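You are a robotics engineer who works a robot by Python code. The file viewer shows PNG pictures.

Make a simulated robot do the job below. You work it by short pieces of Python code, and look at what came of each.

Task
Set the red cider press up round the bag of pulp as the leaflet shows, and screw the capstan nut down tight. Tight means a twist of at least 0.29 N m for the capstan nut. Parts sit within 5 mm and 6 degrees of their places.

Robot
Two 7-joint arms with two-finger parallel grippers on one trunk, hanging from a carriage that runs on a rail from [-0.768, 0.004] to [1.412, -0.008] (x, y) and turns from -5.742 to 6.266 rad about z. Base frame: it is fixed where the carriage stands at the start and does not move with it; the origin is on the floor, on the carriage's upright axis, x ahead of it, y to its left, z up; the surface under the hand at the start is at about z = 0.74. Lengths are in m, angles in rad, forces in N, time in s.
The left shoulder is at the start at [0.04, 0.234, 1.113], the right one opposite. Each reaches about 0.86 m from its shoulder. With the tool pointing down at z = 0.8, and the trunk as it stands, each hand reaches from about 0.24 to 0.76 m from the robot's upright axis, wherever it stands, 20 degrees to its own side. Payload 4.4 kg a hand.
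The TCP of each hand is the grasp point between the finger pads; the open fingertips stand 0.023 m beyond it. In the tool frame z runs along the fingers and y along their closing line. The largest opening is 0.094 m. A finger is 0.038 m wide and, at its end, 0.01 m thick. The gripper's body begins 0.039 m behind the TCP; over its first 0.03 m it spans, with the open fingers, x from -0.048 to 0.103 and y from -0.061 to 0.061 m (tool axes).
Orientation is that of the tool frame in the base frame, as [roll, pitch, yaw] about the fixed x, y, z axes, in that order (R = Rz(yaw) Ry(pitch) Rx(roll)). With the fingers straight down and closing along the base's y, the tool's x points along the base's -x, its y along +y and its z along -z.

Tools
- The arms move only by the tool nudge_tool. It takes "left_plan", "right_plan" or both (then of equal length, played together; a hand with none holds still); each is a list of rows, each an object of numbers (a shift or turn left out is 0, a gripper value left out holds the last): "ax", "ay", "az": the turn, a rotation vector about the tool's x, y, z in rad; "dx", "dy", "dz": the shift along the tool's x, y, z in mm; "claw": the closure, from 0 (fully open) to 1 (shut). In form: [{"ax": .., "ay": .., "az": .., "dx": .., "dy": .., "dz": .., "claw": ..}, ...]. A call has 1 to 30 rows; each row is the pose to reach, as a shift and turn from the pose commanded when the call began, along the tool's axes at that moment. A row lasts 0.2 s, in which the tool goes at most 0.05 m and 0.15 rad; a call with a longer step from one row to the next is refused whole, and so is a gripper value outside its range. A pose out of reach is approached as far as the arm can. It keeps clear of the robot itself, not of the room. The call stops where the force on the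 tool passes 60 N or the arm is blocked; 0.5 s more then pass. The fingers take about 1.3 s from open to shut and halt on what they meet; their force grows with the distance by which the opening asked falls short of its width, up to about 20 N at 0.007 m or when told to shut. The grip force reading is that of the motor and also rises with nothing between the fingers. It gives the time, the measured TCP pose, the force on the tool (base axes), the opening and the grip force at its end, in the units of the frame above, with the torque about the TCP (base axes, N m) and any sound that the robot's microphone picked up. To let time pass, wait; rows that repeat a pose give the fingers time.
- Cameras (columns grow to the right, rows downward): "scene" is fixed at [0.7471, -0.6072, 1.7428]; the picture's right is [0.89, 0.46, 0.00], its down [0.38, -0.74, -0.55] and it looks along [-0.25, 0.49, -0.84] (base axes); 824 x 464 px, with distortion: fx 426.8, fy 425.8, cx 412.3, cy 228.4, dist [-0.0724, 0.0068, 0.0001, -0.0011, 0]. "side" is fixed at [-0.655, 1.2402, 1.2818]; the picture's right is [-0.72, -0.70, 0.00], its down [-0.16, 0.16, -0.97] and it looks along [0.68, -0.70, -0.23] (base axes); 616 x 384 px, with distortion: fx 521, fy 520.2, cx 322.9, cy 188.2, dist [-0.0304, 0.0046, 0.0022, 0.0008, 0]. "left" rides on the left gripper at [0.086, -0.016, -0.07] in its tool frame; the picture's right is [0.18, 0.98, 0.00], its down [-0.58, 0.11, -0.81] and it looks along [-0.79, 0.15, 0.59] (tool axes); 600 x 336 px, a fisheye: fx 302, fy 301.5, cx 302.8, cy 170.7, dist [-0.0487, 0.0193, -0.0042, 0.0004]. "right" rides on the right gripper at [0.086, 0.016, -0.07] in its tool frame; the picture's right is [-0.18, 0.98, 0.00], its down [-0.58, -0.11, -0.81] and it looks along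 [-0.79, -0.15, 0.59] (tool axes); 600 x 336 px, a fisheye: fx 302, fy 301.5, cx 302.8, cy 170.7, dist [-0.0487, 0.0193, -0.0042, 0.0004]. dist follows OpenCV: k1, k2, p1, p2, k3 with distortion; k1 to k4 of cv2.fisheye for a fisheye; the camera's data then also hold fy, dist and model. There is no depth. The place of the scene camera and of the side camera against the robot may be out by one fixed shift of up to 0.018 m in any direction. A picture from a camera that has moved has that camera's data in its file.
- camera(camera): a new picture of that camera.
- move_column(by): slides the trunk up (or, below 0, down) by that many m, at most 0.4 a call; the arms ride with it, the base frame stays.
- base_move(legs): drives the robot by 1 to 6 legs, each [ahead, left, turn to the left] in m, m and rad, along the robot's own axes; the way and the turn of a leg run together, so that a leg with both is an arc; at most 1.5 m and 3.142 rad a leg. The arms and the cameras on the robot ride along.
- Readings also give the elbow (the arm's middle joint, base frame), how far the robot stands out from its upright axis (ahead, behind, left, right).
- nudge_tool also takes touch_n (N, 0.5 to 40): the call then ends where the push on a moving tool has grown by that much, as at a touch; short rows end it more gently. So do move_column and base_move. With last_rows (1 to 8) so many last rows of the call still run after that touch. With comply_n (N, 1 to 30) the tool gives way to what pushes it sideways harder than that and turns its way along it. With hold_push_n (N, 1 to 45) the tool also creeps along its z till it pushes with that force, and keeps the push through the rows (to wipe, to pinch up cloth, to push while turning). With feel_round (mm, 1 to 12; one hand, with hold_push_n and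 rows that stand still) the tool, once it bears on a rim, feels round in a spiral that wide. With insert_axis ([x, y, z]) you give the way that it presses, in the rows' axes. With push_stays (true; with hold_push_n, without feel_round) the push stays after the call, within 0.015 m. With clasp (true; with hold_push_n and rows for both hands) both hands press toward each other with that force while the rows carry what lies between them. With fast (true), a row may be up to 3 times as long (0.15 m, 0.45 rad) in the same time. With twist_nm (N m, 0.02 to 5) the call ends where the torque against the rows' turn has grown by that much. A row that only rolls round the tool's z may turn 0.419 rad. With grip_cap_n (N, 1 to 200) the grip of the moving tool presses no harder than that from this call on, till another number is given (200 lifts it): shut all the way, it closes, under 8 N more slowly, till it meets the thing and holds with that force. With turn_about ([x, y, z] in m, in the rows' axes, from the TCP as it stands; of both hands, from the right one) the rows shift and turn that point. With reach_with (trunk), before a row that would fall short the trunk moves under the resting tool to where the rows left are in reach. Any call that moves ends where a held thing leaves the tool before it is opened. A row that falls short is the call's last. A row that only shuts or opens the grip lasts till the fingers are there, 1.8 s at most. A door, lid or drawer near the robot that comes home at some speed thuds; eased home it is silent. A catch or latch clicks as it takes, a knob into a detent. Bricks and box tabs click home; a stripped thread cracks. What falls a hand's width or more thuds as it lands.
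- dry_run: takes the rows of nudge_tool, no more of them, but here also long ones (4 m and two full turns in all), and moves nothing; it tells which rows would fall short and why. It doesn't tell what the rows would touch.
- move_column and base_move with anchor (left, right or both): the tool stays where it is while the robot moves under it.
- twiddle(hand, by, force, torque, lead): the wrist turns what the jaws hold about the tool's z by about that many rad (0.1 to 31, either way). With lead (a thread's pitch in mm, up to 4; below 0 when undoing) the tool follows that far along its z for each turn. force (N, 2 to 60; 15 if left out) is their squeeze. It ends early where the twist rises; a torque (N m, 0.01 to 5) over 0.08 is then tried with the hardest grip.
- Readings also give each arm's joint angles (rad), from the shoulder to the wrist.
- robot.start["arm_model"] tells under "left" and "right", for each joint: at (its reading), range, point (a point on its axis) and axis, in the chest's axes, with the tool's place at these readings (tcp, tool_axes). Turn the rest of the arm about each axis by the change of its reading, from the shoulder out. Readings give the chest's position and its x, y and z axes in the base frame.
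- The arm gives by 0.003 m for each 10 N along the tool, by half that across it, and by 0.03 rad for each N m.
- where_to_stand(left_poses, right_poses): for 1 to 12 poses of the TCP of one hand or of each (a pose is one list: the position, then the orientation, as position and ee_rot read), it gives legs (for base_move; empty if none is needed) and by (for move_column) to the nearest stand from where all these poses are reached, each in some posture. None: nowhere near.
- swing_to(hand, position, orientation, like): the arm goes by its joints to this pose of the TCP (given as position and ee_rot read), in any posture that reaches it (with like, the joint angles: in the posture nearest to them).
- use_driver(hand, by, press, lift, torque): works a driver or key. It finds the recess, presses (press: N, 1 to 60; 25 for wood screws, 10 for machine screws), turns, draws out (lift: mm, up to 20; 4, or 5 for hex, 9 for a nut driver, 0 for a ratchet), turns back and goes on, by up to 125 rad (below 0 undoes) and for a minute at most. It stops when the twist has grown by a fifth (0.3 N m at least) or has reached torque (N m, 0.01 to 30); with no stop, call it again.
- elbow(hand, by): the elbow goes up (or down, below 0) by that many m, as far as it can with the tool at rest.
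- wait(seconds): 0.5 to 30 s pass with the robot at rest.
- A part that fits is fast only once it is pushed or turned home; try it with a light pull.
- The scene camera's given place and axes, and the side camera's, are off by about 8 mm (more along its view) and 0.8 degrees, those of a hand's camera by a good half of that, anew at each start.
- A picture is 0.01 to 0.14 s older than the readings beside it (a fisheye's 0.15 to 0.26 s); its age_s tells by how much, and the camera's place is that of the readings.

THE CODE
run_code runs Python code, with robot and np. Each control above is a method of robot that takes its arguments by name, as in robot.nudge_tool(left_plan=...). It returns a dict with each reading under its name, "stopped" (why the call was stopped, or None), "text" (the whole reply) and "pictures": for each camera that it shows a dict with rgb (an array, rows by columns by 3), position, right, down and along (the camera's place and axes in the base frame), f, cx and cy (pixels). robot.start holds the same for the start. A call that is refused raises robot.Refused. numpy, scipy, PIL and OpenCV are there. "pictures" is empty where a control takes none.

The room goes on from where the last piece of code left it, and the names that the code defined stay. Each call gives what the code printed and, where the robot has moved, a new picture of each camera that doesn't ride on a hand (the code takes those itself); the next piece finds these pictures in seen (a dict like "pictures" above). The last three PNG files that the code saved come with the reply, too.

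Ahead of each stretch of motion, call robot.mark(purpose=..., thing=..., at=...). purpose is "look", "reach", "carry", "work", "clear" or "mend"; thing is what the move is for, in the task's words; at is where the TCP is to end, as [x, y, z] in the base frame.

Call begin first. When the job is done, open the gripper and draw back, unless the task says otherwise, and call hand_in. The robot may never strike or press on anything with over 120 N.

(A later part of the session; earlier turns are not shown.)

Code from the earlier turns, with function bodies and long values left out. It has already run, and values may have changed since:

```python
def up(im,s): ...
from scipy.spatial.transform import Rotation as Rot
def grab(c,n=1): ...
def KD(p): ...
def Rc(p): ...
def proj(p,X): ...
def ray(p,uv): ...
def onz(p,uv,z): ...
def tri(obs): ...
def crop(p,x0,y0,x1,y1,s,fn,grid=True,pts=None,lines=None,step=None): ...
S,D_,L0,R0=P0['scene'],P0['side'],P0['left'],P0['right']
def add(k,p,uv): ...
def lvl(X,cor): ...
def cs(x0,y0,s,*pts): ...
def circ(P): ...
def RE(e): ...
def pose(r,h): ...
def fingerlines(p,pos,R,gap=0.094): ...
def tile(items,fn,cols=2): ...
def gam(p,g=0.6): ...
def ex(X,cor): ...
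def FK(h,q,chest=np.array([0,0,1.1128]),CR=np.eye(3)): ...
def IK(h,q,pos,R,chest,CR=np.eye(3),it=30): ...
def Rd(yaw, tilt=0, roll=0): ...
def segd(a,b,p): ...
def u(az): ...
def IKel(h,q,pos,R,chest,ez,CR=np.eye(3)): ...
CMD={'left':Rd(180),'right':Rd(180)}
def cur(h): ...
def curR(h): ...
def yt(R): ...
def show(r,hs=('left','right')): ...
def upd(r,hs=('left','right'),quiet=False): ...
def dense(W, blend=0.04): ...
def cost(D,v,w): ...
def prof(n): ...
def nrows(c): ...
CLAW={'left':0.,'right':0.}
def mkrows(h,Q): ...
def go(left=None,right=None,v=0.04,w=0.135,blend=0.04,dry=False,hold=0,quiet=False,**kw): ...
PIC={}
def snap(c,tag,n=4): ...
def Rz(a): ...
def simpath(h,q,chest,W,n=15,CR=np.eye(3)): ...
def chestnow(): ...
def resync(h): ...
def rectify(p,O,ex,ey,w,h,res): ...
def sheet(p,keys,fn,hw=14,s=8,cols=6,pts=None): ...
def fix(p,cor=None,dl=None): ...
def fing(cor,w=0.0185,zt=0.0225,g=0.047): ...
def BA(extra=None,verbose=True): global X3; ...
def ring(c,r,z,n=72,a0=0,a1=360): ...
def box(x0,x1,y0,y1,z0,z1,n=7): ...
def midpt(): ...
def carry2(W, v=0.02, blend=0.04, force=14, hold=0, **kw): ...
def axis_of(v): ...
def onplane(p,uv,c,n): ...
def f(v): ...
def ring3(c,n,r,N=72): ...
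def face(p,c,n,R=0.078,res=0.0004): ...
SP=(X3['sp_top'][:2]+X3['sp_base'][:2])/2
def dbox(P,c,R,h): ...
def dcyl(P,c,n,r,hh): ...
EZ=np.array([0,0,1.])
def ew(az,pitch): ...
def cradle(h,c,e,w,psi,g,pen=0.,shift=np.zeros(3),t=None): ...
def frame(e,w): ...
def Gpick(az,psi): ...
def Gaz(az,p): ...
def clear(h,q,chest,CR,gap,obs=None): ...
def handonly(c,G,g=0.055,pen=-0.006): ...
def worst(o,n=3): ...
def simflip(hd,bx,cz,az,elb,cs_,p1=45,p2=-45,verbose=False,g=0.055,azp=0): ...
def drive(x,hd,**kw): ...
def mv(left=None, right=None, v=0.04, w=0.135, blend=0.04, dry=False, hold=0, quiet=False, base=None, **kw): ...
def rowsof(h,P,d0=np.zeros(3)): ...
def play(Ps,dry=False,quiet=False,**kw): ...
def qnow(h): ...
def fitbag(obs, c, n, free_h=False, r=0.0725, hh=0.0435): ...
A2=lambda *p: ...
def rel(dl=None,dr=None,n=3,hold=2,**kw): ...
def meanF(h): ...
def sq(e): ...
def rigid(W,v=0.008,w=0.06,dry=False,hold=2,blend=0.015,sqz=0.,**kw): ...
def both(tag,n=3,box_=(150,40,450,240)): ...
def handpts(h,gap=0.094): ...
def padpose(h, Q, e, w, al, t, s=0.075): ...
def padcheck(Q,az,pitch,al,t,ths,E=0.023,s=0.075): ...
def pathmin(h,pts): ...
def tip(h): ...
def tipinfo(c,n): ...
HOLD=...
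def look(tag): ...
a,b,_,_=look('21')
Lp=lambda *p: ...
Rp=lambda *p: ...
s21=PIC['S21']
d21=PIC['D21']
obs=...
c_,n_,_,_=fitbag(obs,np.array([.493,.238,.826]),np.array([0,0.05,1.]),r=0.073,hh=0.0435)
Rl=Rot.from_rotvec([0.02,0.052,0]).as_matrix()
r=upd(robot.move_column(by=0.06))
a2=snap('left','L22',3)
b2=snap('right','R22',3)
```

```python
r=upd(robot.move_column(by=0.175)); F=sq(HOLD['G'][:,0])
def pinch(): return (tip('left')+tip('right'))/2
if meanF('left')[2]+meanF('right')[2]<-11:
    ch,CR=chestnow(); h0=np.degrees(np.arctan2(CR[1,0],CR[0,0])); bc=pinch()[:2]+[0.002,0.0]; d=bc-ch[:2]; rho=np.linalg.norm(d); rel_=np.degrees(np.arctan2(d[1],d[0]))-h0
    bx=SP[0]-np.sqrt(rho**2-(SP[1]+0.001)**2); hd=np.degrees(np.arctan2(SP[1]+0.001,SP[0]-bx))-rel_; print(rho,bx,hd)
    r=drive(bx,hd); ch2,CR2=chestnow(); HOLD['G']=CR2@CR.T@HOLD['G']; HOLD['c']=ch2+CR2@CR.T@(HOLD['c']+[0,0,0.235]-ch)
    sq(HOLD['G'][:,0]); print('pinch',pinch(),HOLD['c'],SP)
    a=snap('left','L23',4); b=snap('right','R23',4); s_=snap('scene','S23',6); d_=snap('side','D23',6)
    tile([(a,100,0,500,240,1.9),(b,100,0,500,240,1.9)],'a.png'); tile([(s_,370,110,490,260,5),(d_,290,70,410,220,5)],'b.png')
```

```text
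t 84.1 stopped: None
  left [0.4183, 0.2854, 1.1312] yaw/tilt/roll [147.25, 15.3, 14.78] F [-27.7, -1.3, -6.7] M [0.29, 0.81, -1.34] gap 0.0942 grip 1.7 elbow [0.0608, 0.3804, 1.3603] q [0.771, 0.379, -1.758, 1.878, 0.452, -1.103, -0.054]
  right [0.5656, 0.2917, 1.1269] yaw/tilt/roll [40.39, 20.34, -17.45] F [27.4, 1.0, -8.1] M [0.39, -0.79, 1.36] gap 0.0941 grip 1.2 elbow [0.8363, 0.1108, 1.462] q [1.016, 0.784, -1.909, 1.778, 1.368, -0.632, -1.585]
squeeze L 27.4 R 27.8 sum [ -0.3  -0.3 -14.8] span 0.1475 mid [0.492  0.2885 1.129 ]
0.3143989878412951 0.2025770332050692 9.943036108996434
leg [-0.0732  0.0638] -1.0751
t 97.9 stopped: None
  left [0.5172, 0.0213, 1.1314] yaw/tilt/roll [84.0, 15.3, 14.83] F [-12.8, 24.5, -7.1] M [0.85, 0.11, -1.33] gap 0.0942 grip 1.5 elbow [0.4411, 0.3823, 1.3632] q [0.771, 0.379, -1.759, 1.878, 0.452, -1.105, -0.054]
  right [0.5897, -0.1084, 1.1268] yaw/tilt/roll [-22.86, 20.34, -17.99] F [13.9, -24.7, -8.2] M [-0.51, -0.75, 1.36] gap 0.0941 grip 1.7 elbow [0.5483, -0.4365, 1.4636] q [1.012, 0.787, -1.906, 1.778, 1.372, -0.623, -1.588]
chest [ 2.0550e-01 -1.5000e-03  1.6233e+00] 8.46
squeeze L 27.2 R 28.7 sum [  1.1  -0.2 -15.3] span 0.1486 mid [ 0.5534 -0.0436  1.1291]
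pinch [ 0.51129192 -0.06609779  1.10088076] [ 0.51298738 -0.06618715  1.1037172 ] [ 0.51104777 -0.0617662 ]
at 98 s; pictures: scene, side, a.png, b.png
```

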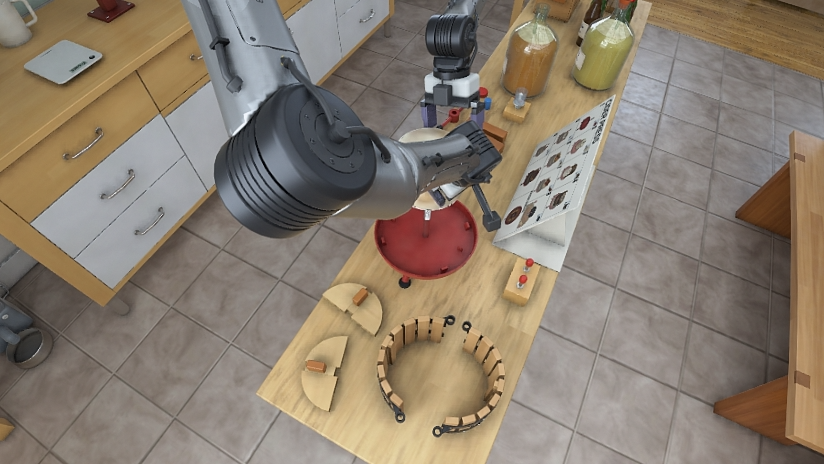

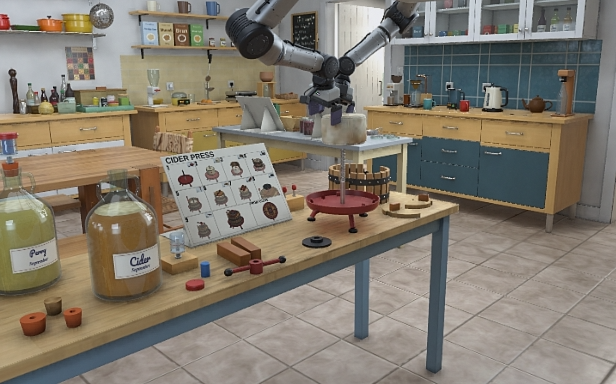

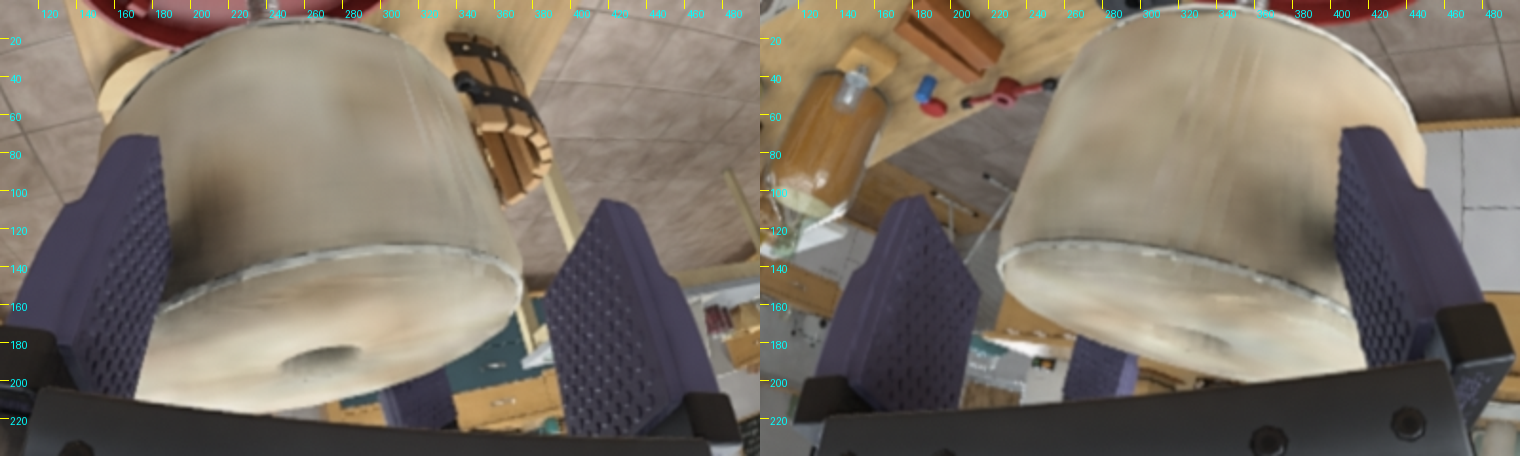

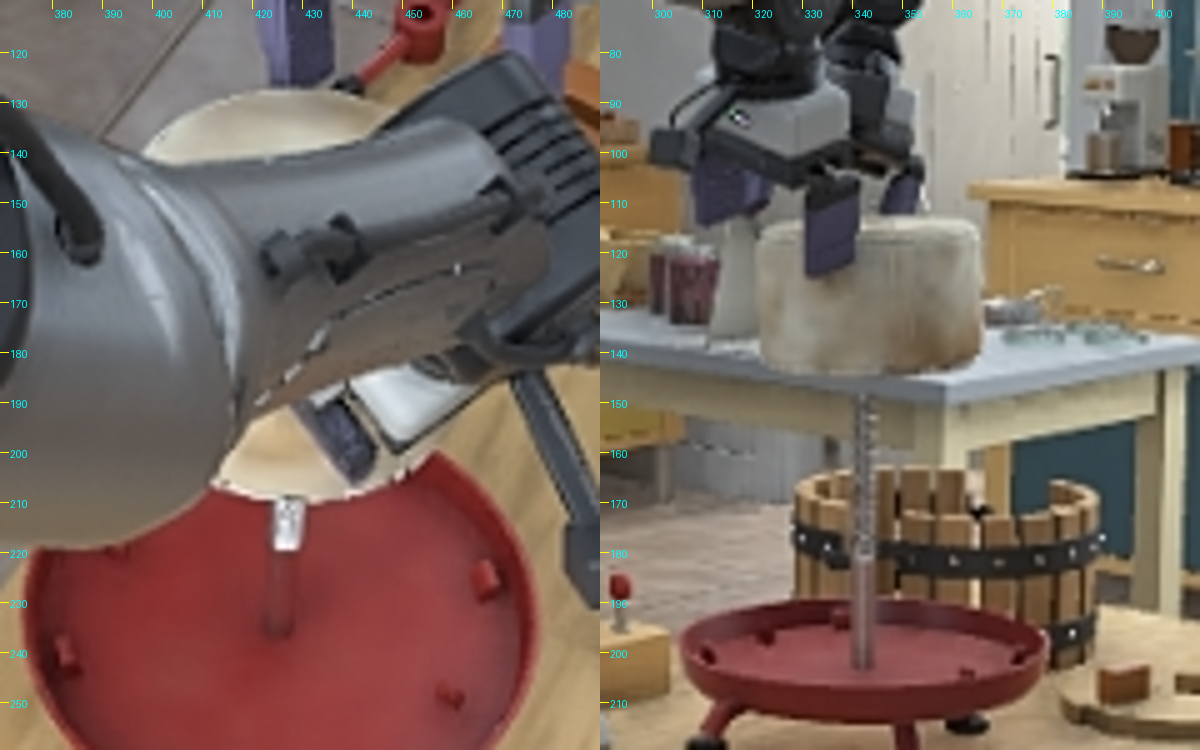

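```python
obs=[(a,-1,Lp((135,95),(190,53),(260,26),(330,22),(400,45))),(a,1,Lp((168,308),(230,278),(320,254),(410,247),(480,255),(519,276),(490,339))),
 (b,-1,Rp((1120,22),(1200,5),(1280,15),(1350,50),(1400,105))),(b,1,Rp((1007,254),(1060,243),(1150,247),(1250,270),(1335,304))),
 (s_,1,np.array(cs(370,110,5,(150,148),(200,110),(270,91),(340,93)))),(s_,-1,np.array(cs(370,110,5,(220,486),(290,499),(350,494),(420,466))))]
c_,n_,_,_=fitbag(obs,np.r_[pinch()[:2],1.068],EZ,r=0.073,hh=0.0435); tipinfo(c_,n_)
for sub in (obs[:4],obs[4:]): fitbag(sub,c_,n_,r=0.073,hh=0.0435)
tile([crop(p,*bb,sc,'t.jpg',lines=[proj(fix(p),ring3(c_+k*0.0435*n_,n_,.073)) for k in (1,-1)]+[proj(fix(p),ring3(c_,n_,.0765))]+[proj(fix(p),[[*SP,.81],[*SP,1.12]])]) for p,bb,sc in ((s_,(380,120,480,240),7),(d_,(305,95,385,175),9))],'a.png')
```

```text
centre [ 0.5124 -0.0674  1.069 ] axis [0.0235 0.0139 0.9996] r,hh [0.0729 0.0428] rms 1.19
left axial 0.0342 r 0.0755 az 120.2
right axial 0.0296 r 0.0722 az -61.7
centre [ 0.5123 -0.0674  1.0689] axis [0.0245 0.0145 0.9996] r,hh [0.0729 0.0428] rms 1.35
centre [ 0.5144 -0.0682  1.0714] axis [-0.0062  0.027   0.9996] r,hh [0.073  0.0435] rms 0.18
at 98 s; pictures: a.png
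```

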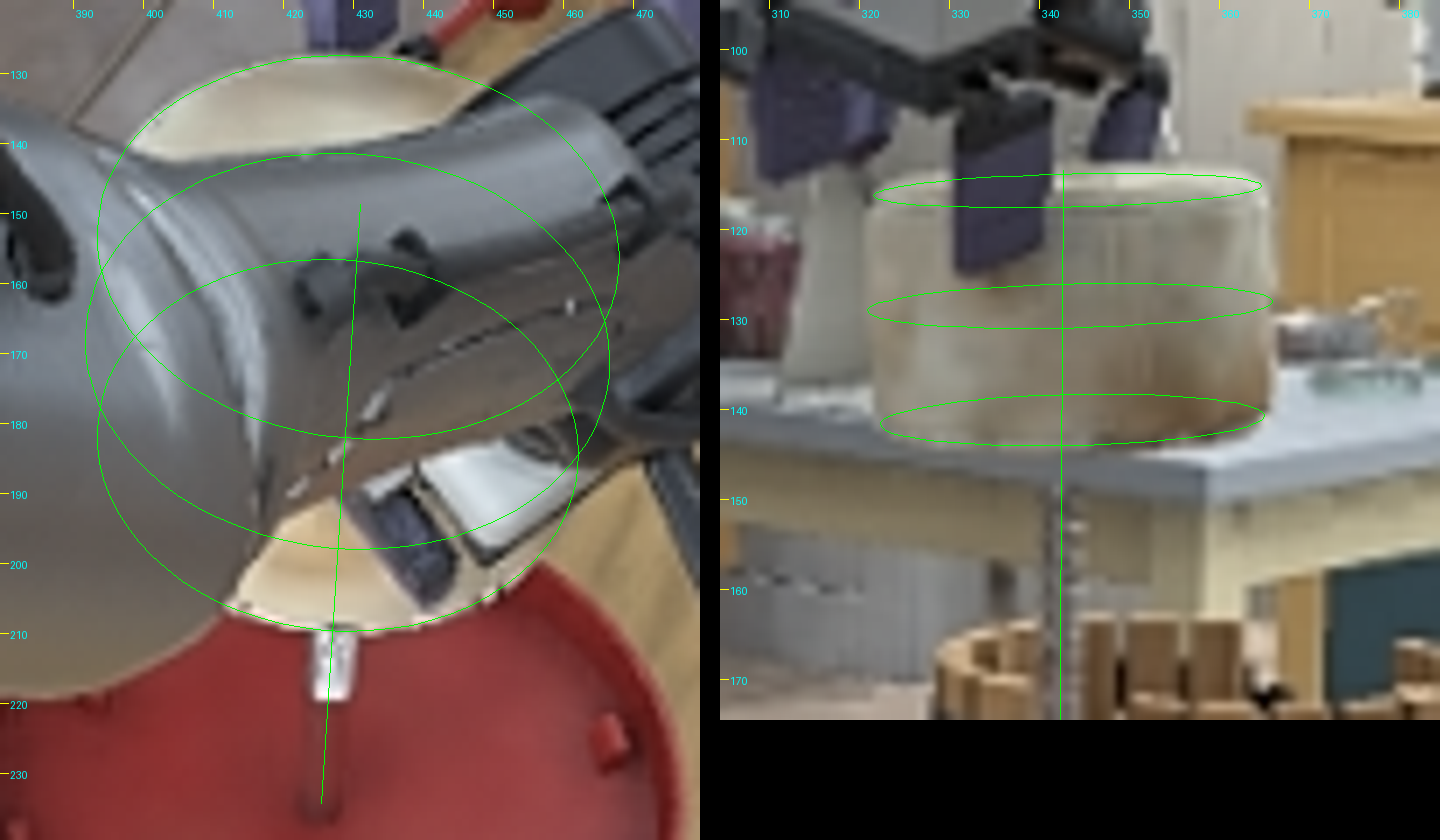

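```python
p0=pinch()
r=rigid([(HOLD['c']+[-0.001,0.006,-0.010],None)],v=0.003,hold=0); print(pinch()-p0)
r=upd(robot.move_column(by=-0.11,touch_n=4)); sq(HOLD['G'][:,0]); print(pinch())
a=snap('left','L24',3); b=snap('right','R24',3); d_=snap('side','D24',4)
tile([(a,100,0,500,240,1.9),(b,100,0,500,240,1.9)],'a.png'); crop(d_,290,100,400,220,6,'b.png')
```

```text
t 99.4 stopped: None
  left [0.5154, 0.0267, 1.1237] yaw/tilt/roll [83.88, 15.3, 14.89] F [-14.0, 23.7, -5.7] M [0.86, 0.15, -1.36] gap 0.0942 grip 1.5 elbow [0.4359, 0.3853, 1.3604] q [0.763, 0.391, -1.763, 1.866, 0.443, -1.082, -0.061]
  right [0.588, -0.1032, 1.1166] yaw/tilt/roll [-22.86, 20.45, -17.87] F [14.7, -25.0, -8.7] M [-0.49, -0.75, 1.37] gap 0.0941 grip 1.4 elbow [0.5559, -0.426, 1.4545] q [0.993, 0.761, -1.906, 1.747, 1.367, -0.613, -1.588]
   | left joints allow a turn about the tool's z of: [4.014, -3.84]
   | right joints allow a turn about the tool's z of: [4.712, -1.396]
squeeze L 27.2 R 29.4 sum [  0.7  -1.3 -14.4] span 0.1490 mid [ 0.5517 -0.0382  1.1202]
clear [('rH-spindle', 0.109), ('lH-spindle', 0.116), ('rA-spindle', 0.206), ('lA-spindle', 0.213)]
[-0.00178474  0.00530679 -0.00890383]
t 106.9 stopped: None
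  left [0.5163, 0.0269, 1.0142] yaw/tilt/roll [84.0, 15.3, 14.89] F [-13.5, 24.5, -6.1] M [0.84, 0.18, -1.36] gap 0.0942 grip 1.1 elbow [0.4329, 0.385, 1.2508] q [0.761, 0.389, -1.765, 1.861, 0.442, -1.077, -0.059]
  right [0.5889, -0.1047, 1.0063] yaw/tilt/roll [-22.86, 20.34, -17.88] F [13.6, -24.1, -9.1] M [-0.54, -0.78, 1.36] gap 0.0941 grip 1.6 elbow [0.5514, -0.4253, 1.3446] q [0.995, 0.757, -1.911, 1.74, 1.368, -0.606, -1.59]
squeeze L 27.6 R 28.1 sum [  0.1   0.4 -15.2] span 0.1505 mid [ 0.5526 -0.0389  1.0103]
[ 0.51045598 -0.0614938   0.98204644]
at 107 s; pictures: scene, side, a.png, b.png
```

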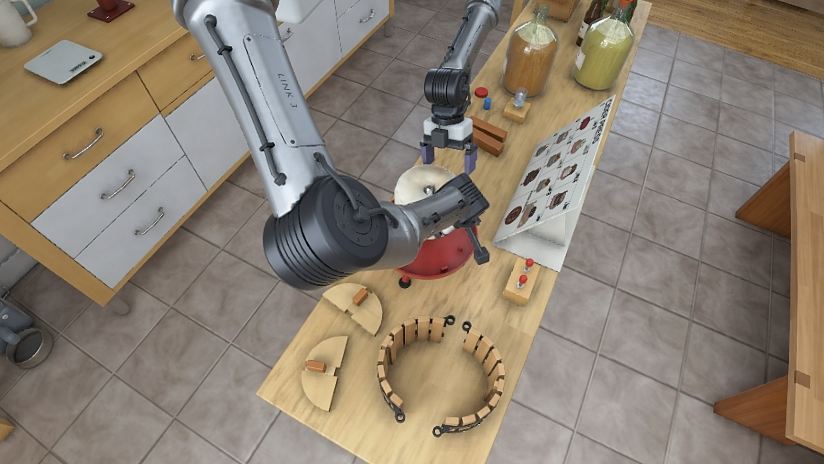

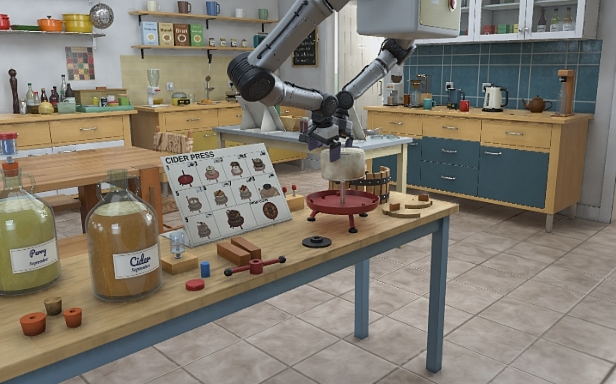

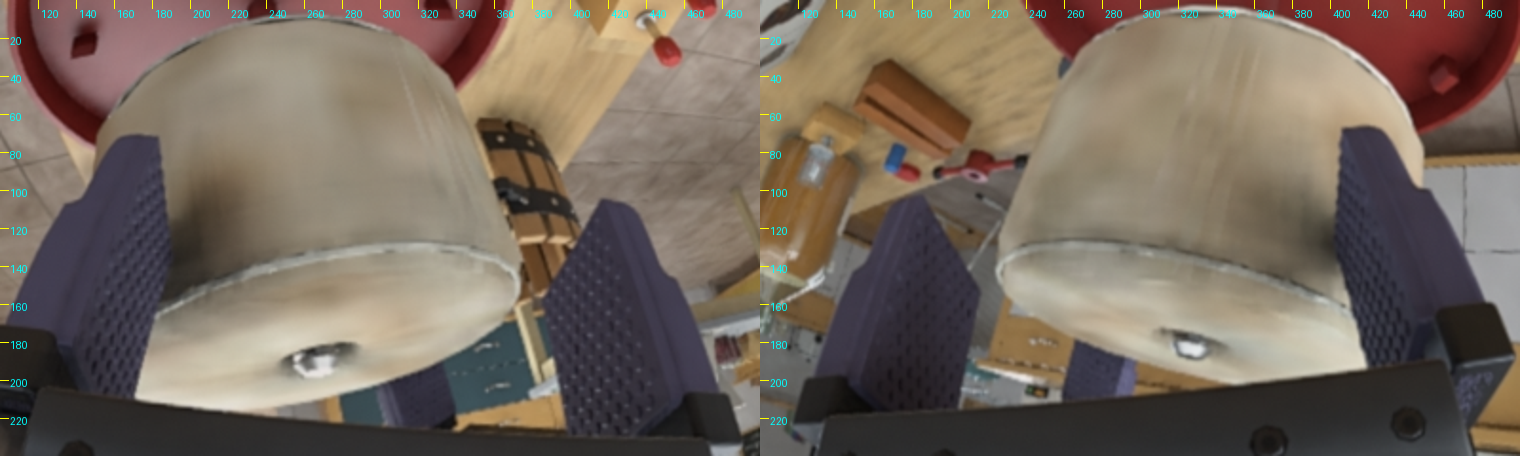

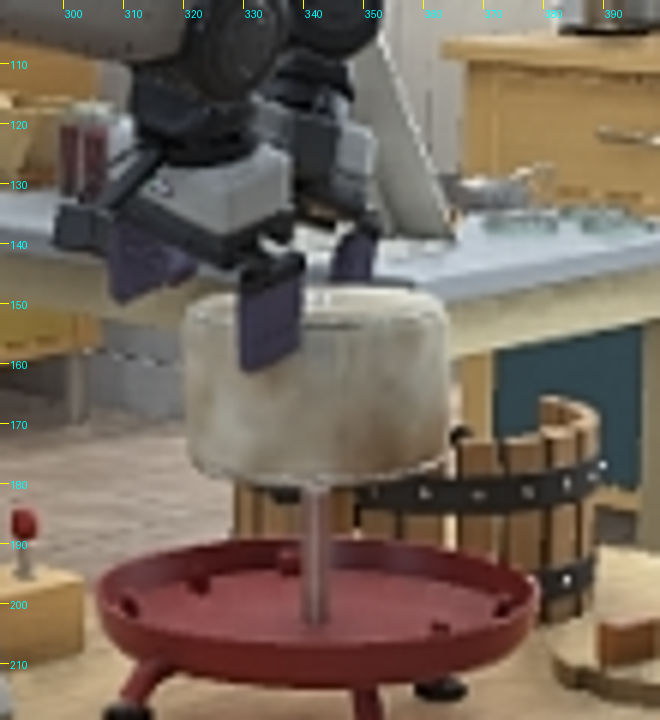

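```python
r=upd(robot.move_column(by=-0.088),quiet=True); sq(HOLD['G'][:,0])
r=upd(robot.move_column(by=-0.02,touch_n=5)); sq(HOLD['G'][:,0]); print(pinch(),r['chest position'])
d_=snap('side','D25',4); crop(d_,290,130,400,230,7,'b.png')
```

```text
squeeze L 28.8 R 28.4 sum [  0.4   1.6 -15.4] span 0.1494 mid [ 0.5526 -0.0384  0.9222]
t 109.9 stopped: the force on the tool changed by as much as was asked; the commanded pose is now the measured one
  left [0.5173, 0.0279, 0.9209] yaw/tilt/roll [83.25, 14.9, 14.75] F [0.4, 3.5, 4.2] M [0.0, 0.14, -0.13] gap 0.0931 grip 0.1 elbow [0.4352, 0.3833, 1.1612] q [0.768, 0.387, -1.766, 1.861, 0.456, -1.08, -0.075]
  right [0.5901, -0.1012, 0.9142] yaw/tilt/roll [-22.23, 20.17, -17.63] F [1.6, -0.7, 0.5] M [-0.07, -0.04, 0.1] gap 0.0934 grip 0.3 elbow [0.5531, -0.4243, 1.2542] q [0.995, 0.754, -1.909, 1.74, 1.368, -0.618, -1.595]
   | stopped: the force on the tool changed by as much as was asked; the commanded pose is now the measured one
squeeze L 3.0 R 1.4 sum [2.  2.8 4.7] span 0.1484 mid [ 0.5537 -0.0366  0.9176]
[ 0.51152773 -0.05919683  0.88934968] [0.2054, 0.0004, 1.4212]
at 110 s; pictures: scene, side, b.png
```

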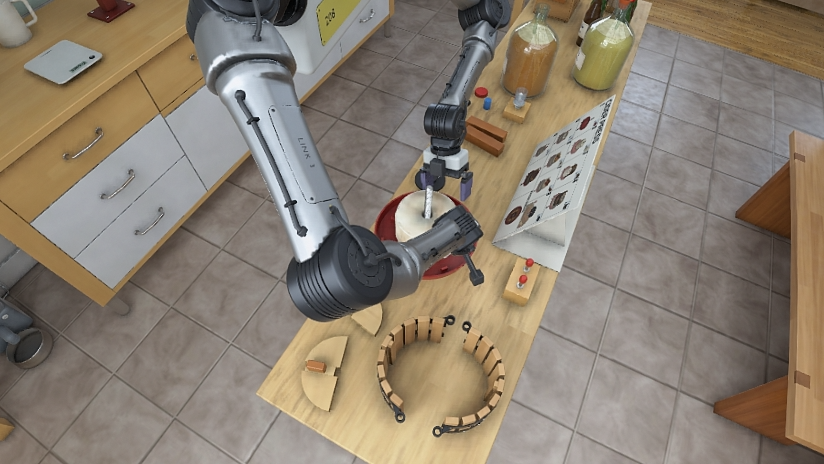

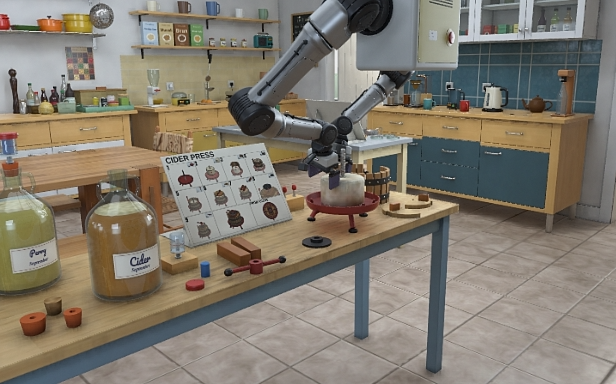

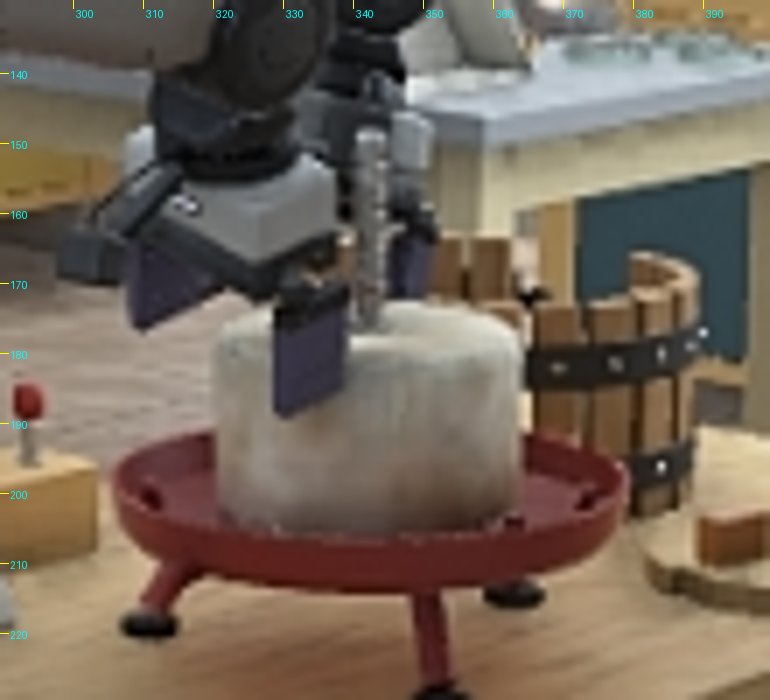

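```python
Sf=fix(S)
HS={'R':[(474.8,331),(487.3,340.8),(496,353.3),(501,368.6),(500.5,384.9),(494,399.5),(483.3,411.6),(468.4,419.1),(451.6,420.8)],
    'L':[(438,319.9),(423.3,318),(408.9,321.8),(396,329.3),(386.1,340.5),(381,355.1),(380.9,371),(385.9,386.4),(396,399.1)]}
HALF={}
for k,v in HS.items():
    tt=onz(Sf,v,0.8662); c2,r2,e=circ(tt); an=np.unwrap(np.arctan2(*(tt[:,:2]-c2).T[::-1])); HALF[k]=(c2,np.degrees(an.mean())); print(k,c2,r2,np.degrees(an.mean()).round(2),np.degrees(np.diff(an).mean()).round(2),tt[4].round(4))
for h in CMD: CMD[h]=curR(h)
e=HOLD['G'][:,0]
cR,aR=HALF['R']; gR=np.r_[cR+0.091*u(aR),0.869]
robot.mark(purpose='clear',thing='bag of pulp',at=(cur('right')+0.02*e+[0,0,0.02]).tolist())
r=mv(left=[(cur('left')-0.018*e+[0,0,0.015],None,0.)],right=[(cur('right')+0.018*e+[0,0,0.015],None,0.)],v=0.012,quiet=True)
robot.mark(purpose='reach',thing='first basket half',at=gR.tolist())
r=mv(left=[(cur('left')+[0,0.03,0.06],None),([0.50,0.36,1.10],Rd(150),0.3)],right=[(cur('right')+[0.03,-0.03,0.05],None),(gR+[-0.005,0,0.185],Rd(aR-90),0.45)])
r=upd(robot.move_column(by=-0.09))
b=snap('right','R26',4); a=snap('left','L26',4); s_=snap('scene','S26',8); d_=snap('side','D26',8)
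up(b['rgb'],2).save('a.png'); up(a['rgb'],2).save('b.png'); crop(s_,365,165,490,295,8,'c.png',lines=[proj(fix(s_),ring(SP,0.073,z)) for z in (0.81,0.897)])
```

```text
R [ 0.7176 -0.3589] 0.0953 9.46 -19.27 [ 0.8121 -0.3432  0.8662]
L [ 0.6629 -0.3684] 0.0939 179.16 19.44 [ 0.5683 -0.3665  0.8662]
t 115.0 stopped: None
  left [0.4968, 0.3613, 1.0989] yaw/tilt/roll [150.57, 0.34, -0.15] F [-0.6, -0.7, 0.0] M [0.01, 0.0, -0.02] gap 0.0664 grip 0.0 elbow [0.281, 0.5972, 1.339] q [0.941, 1.25, -1.415, 2.283, 1.126, -1.36, 0.403]
  right [0.799, -0.345, 1.0558] yaw/tilt/roll [-81.13, 0.46, -0.09] F [-0.3, 0.0, -0.7] M [0.02, 0.04, -0.01] gap 0.0567 grip 0.0 elbow [0.5439, -0.4875, 1.3651] q [1.368, 0.993, -1.862, 1.435, 1.522, -1.094, -1.107]
   | left joints allow a turn about the tool's z of: [3.491, -2.618]
   | right joints allow a turn about the tool's z of: [4.014, -1.745]
t 116.7 stopped: None
  left [0.4969, 0.3625, 1.0094] yaw/tilt/roll [150.57, 0.34, -0.15] F [-0.4, 0.3, -0.2] M [0.02, -0.03, 0.01] gap 0.0664 grip 0.1 elbow [0.2811, 0.595, 1.2522] q [0.956, 1.25, -1.435, 2.281, 1.126, -1.354, 0.405]
  right [0.7983, -0.3461, 0.9652] yaw/tilt/roll [-81.13, 0.46, -0.09] F [0.1, 0.1, -0.4] M [0.02, -0.01, -0.01] gap 0.051 grip 0.1 elbow [0.5462, -0.4887, 1.2794] q [1.37, 0.993, -1.868, 1.433, 1.524, -1.091, -1.108]
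at 117 s; pictures: scene, side, a.png, b.png, c.png
```

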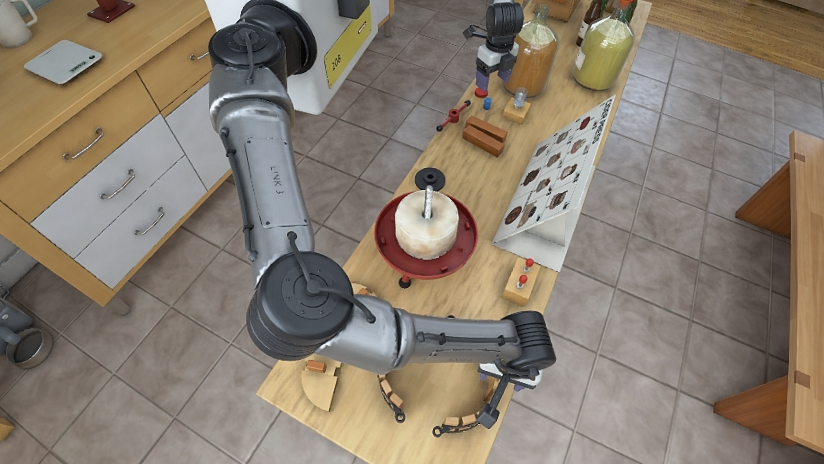

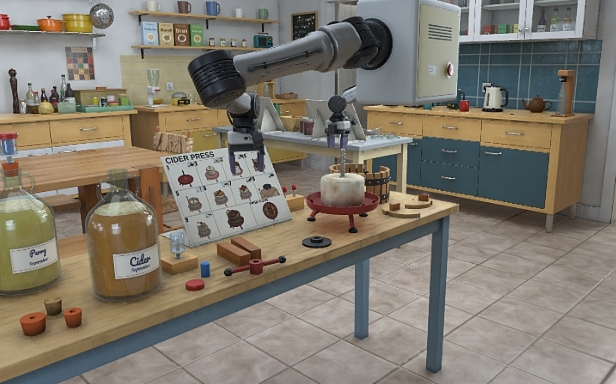

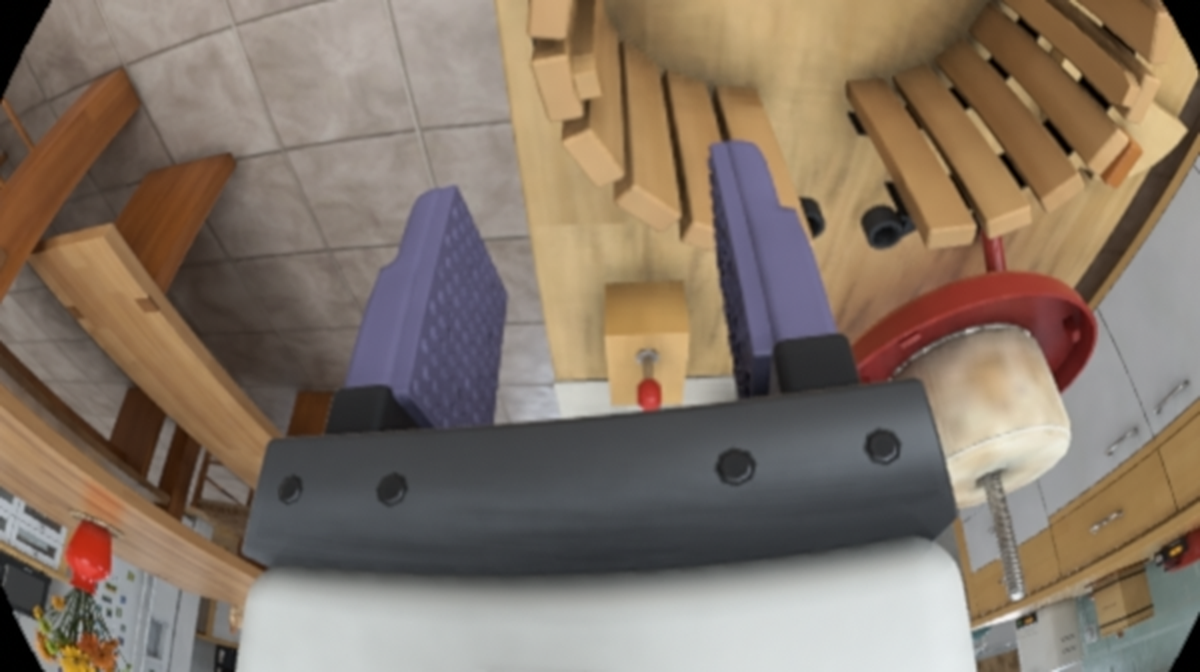

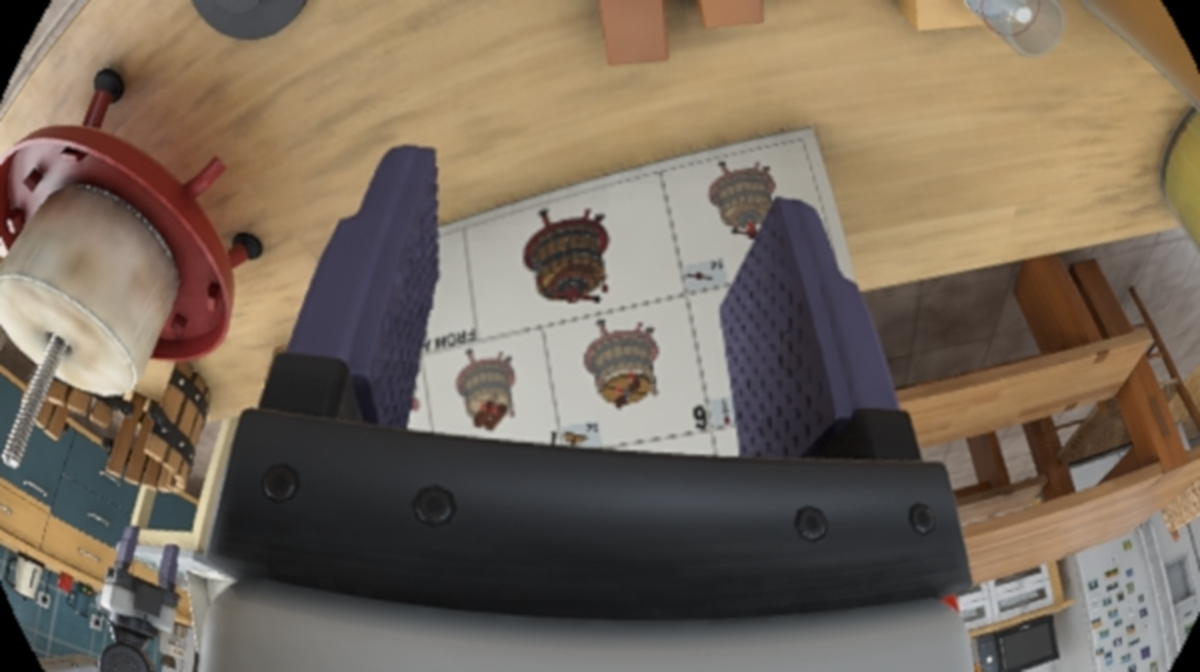

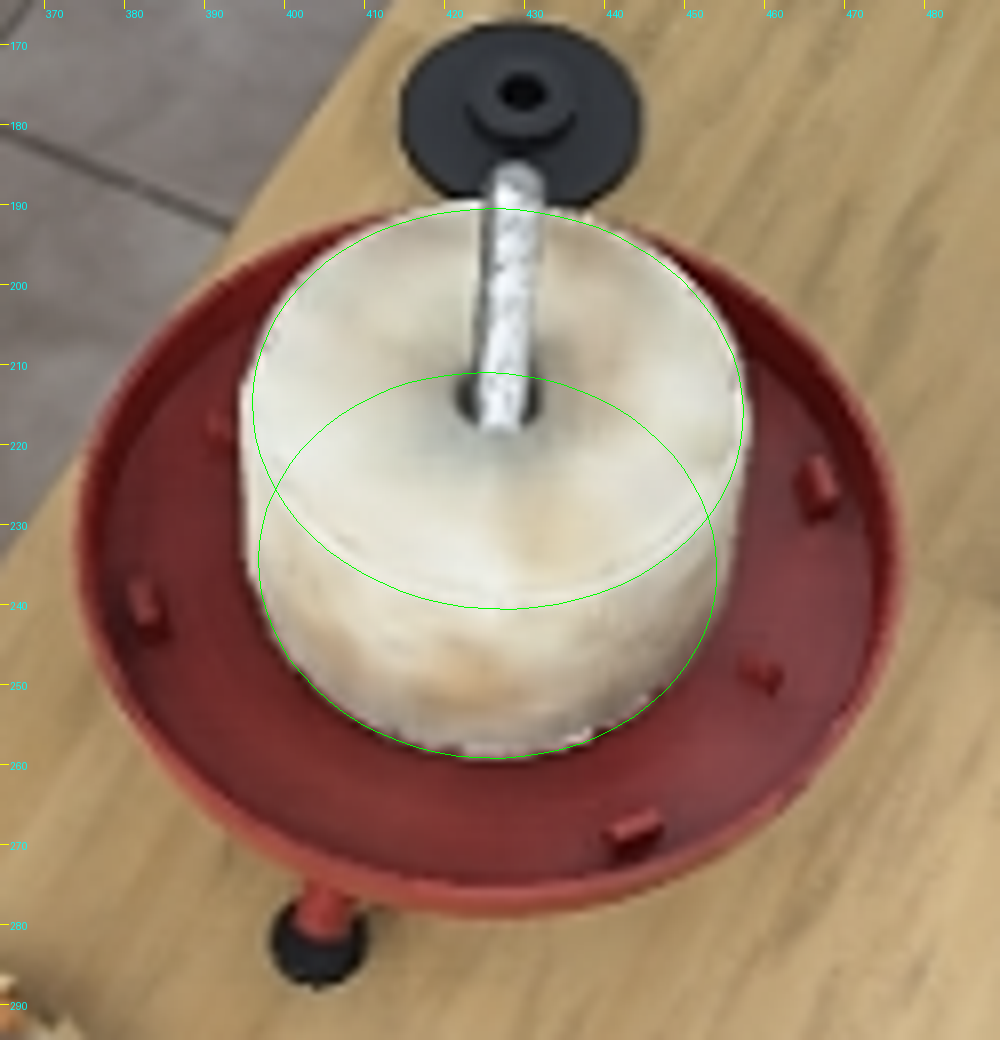

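```python
HM=dict(r=0.094,w=0.0245,t=0.012,H=0.127,da=19.4,re=0.1135,eyeR=0.090,eyeL=0.104)
def halfmodel(kind,M=HM):
    # local frame: origin on the axis at the foot, x to the middle stave
    L=[]
    for k in range(-4,5):
        R=Rz(np.radians(k*M['da'])); r0,r1,w=M['r']-M['t']/2,M['r']+M['t']/2,M['w']/2
        L.append(np.array([[r0,-w,M['H']],[r1,-w,M['H']],[r1,w,M['H']],[r0,w,M['H']],[r0,-w,M['H']]])@R.T)
        L.append(np.array([[r0,-w,0],[r0,w,0]])@R.T); L.append(np.array([[r1,-w,0],[r1,w,0]])@R.T)
    r0=M['r']-M['t']/2; L.append(np.array([[r0,-.006,M['H']],[r0-.007,-.006,M['H']],[r0-.007,.006,M['H']],[r0,.006,M['H']]]))
    for sg in (1,-1):
        for rr in (0.005,0.010): L.append(ring([0,sg*M['re']],rr,M['eye'+kind],25))
    return L
def drawhalf(p,kind,o,R): return [proj(fix(p),o+l@R.T) for l in halfmodel(kind)]
oR=np.r_[HALF['R'][0]+0.001*u(aR),0.739]; oL=np.r_[HALF['L'][0],0.739]
crop(b,250,0,430,140,7,'a.png',lines=drawhalf(b,'R',oR,Rz(np.radians(aR))))
crop(b,410,0,600,140,7,'b.png',lines=drawhalf(b,'L',oL,Rz(np.radians(HALF['L'][1]))))
crop(S,365,300,515,450,8,'c.png',lines=drawhalf(S,'R',oR,Rz(np.radians(aR)))+drawhalf(S,'L',oL,Rz(np.radians(HALF['L'][1]))))
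```

```text
at 117 s; pictures: a.png, b.png, c.png
```

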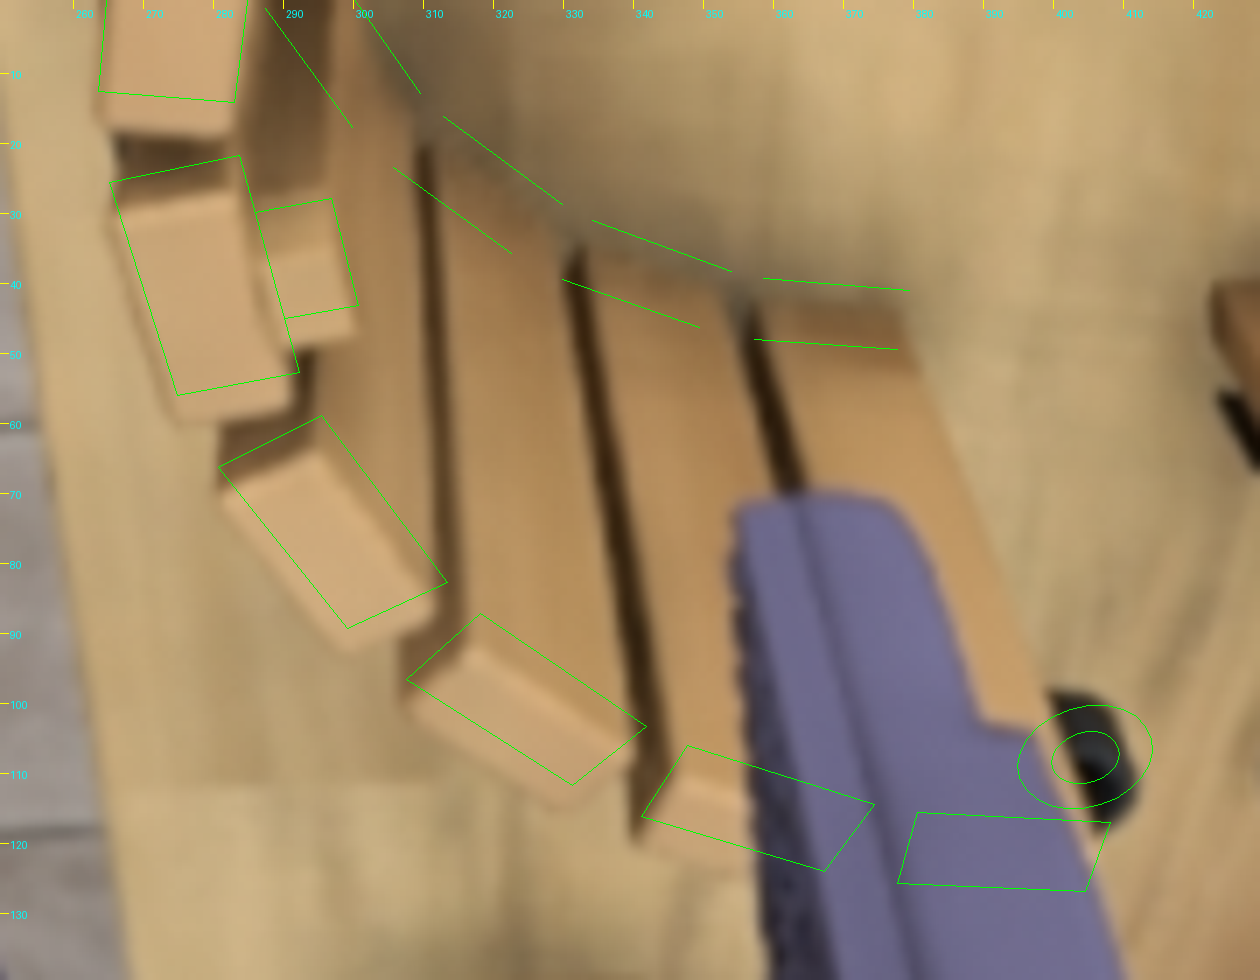

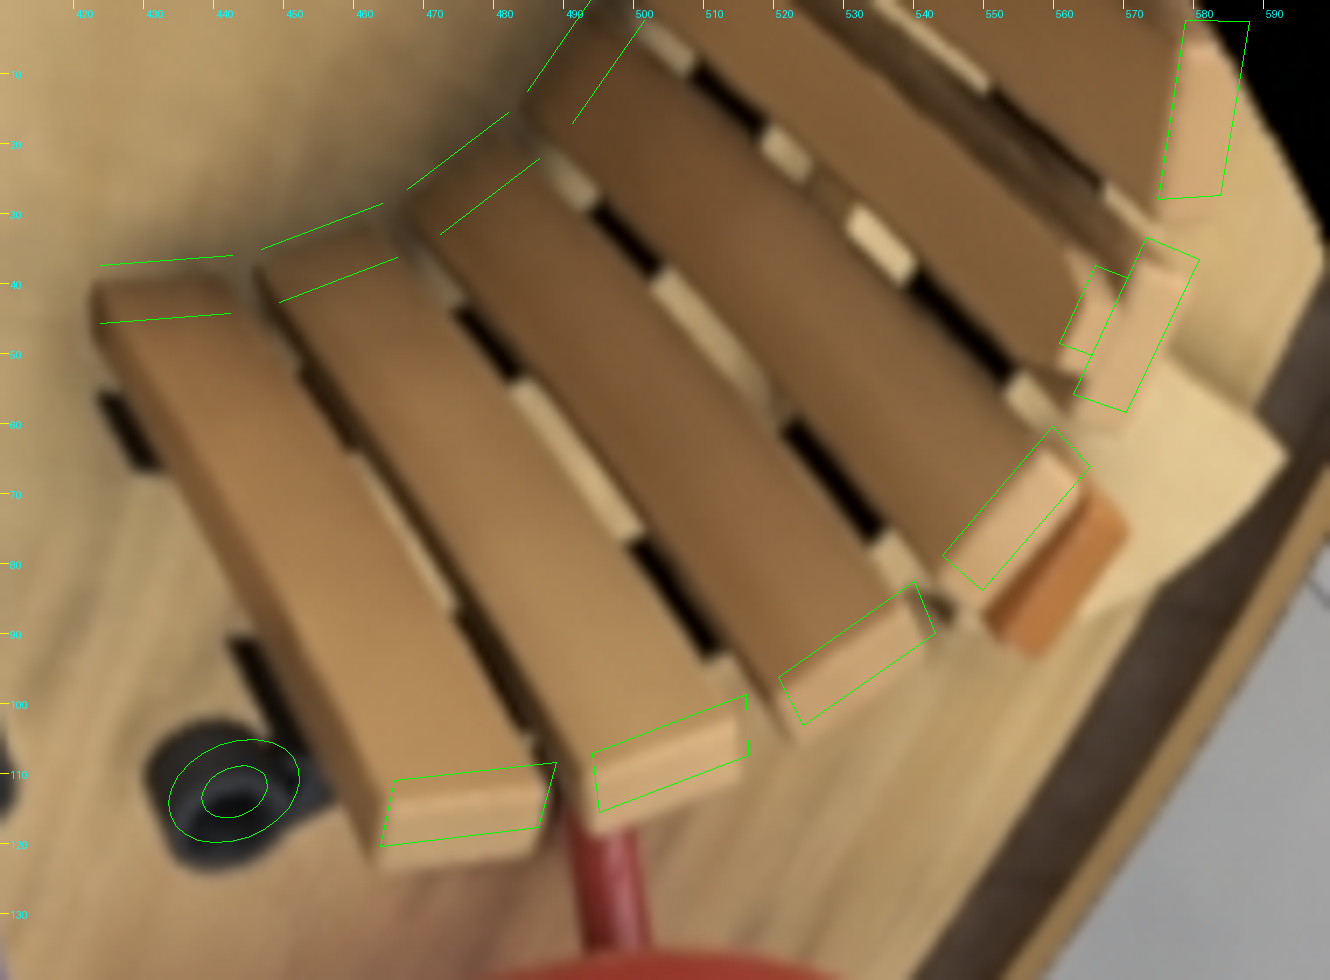

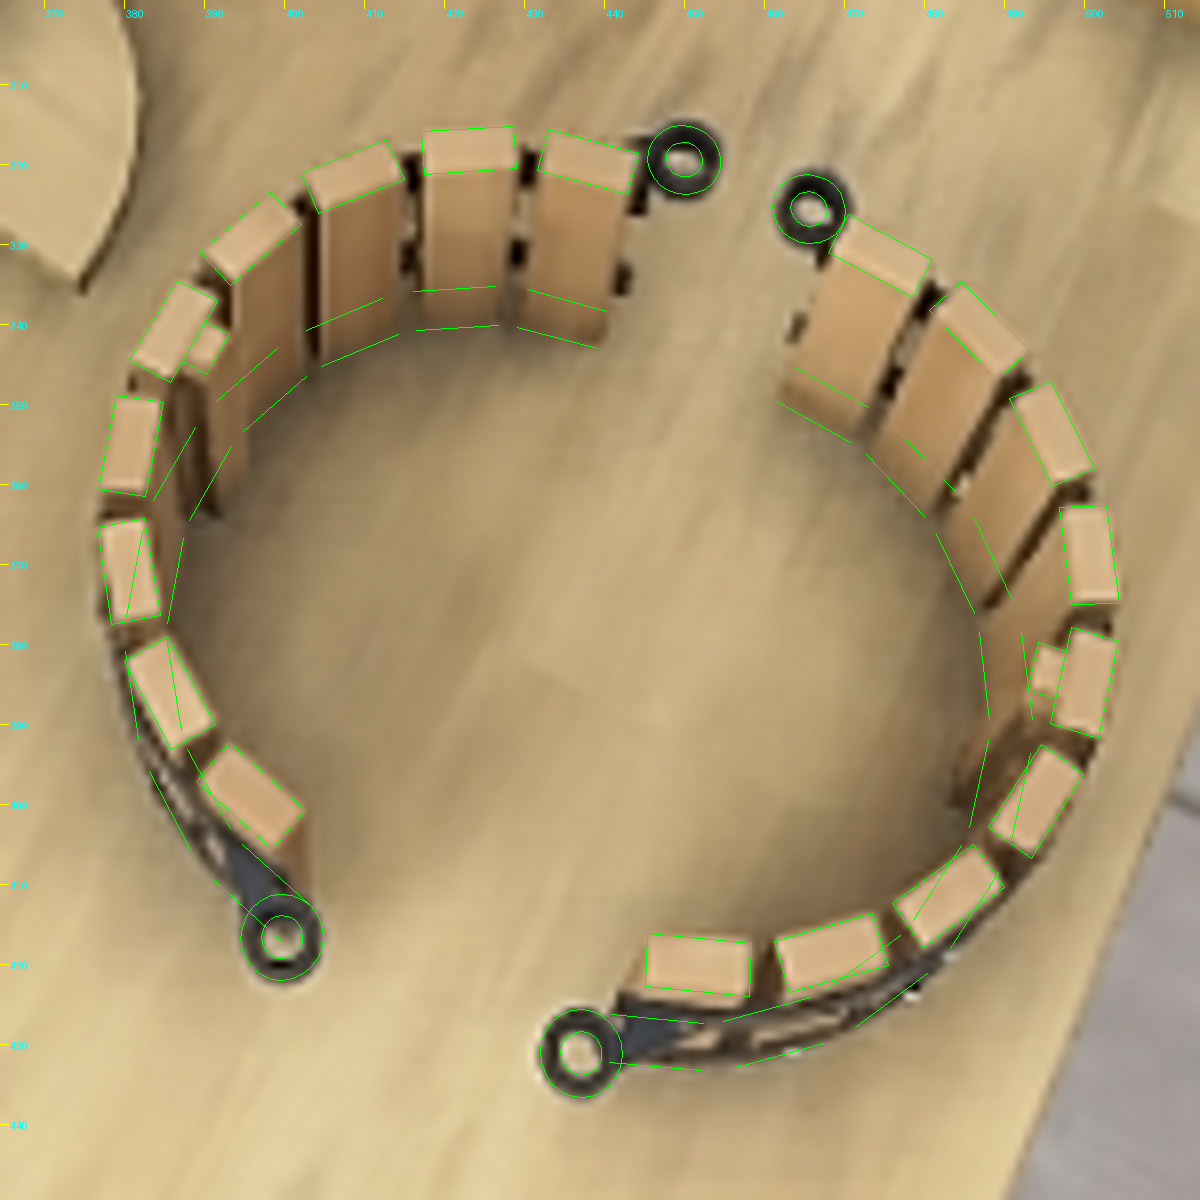

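```python
import inspect
print(cur('right'),curR('right'),qnow('right'))
print(oR,aR,gR)
```

```text
[ 0.7983 -0.3461  0.9652] [[ 1.54173931e-01 -9.88043665e-01  3.40193295e-04]
 [-9.88011336e-01 -1.54166080e-01  8.14980271e-03]
 [-7.99991467e-03 -1.59260195e-03 -9.99966732e-01]] [ 1.37   0.993 -1.868  1.433  1.524 -1.091 -1.108]
[ 0.71858639 -0.35873559  0.739     ] 9.463193965080698 [ 0.80736162 -0.34393833  0.869     ]
at 117 s; pictures: none, as the robot has not moved
```

```python
p=snap('right','R27'); s=snap('scene','S27')
L=drawhalf(p,'R',oR,Rz(aR))
crop(p,100,0,500,336,3,'a.png',lines=L)
crop(s,250,100,700,464,2.5,'b.png')
print(CMD['right'],CLAW)
```

```text
[[ 1.64413995e-01 -9.86391422e-01 -2.93396458e-18]
 [-9.86391422e-01 -1.64413995e-01 -1.31230980e-16]
 [ 1.73235601e-17  2.69165682e-17 -1.00000000e+00]] {'left': np.float64(0.3), 'right': np.float64(0.45)}
at 117 s; pictures: a.png, b.png
```

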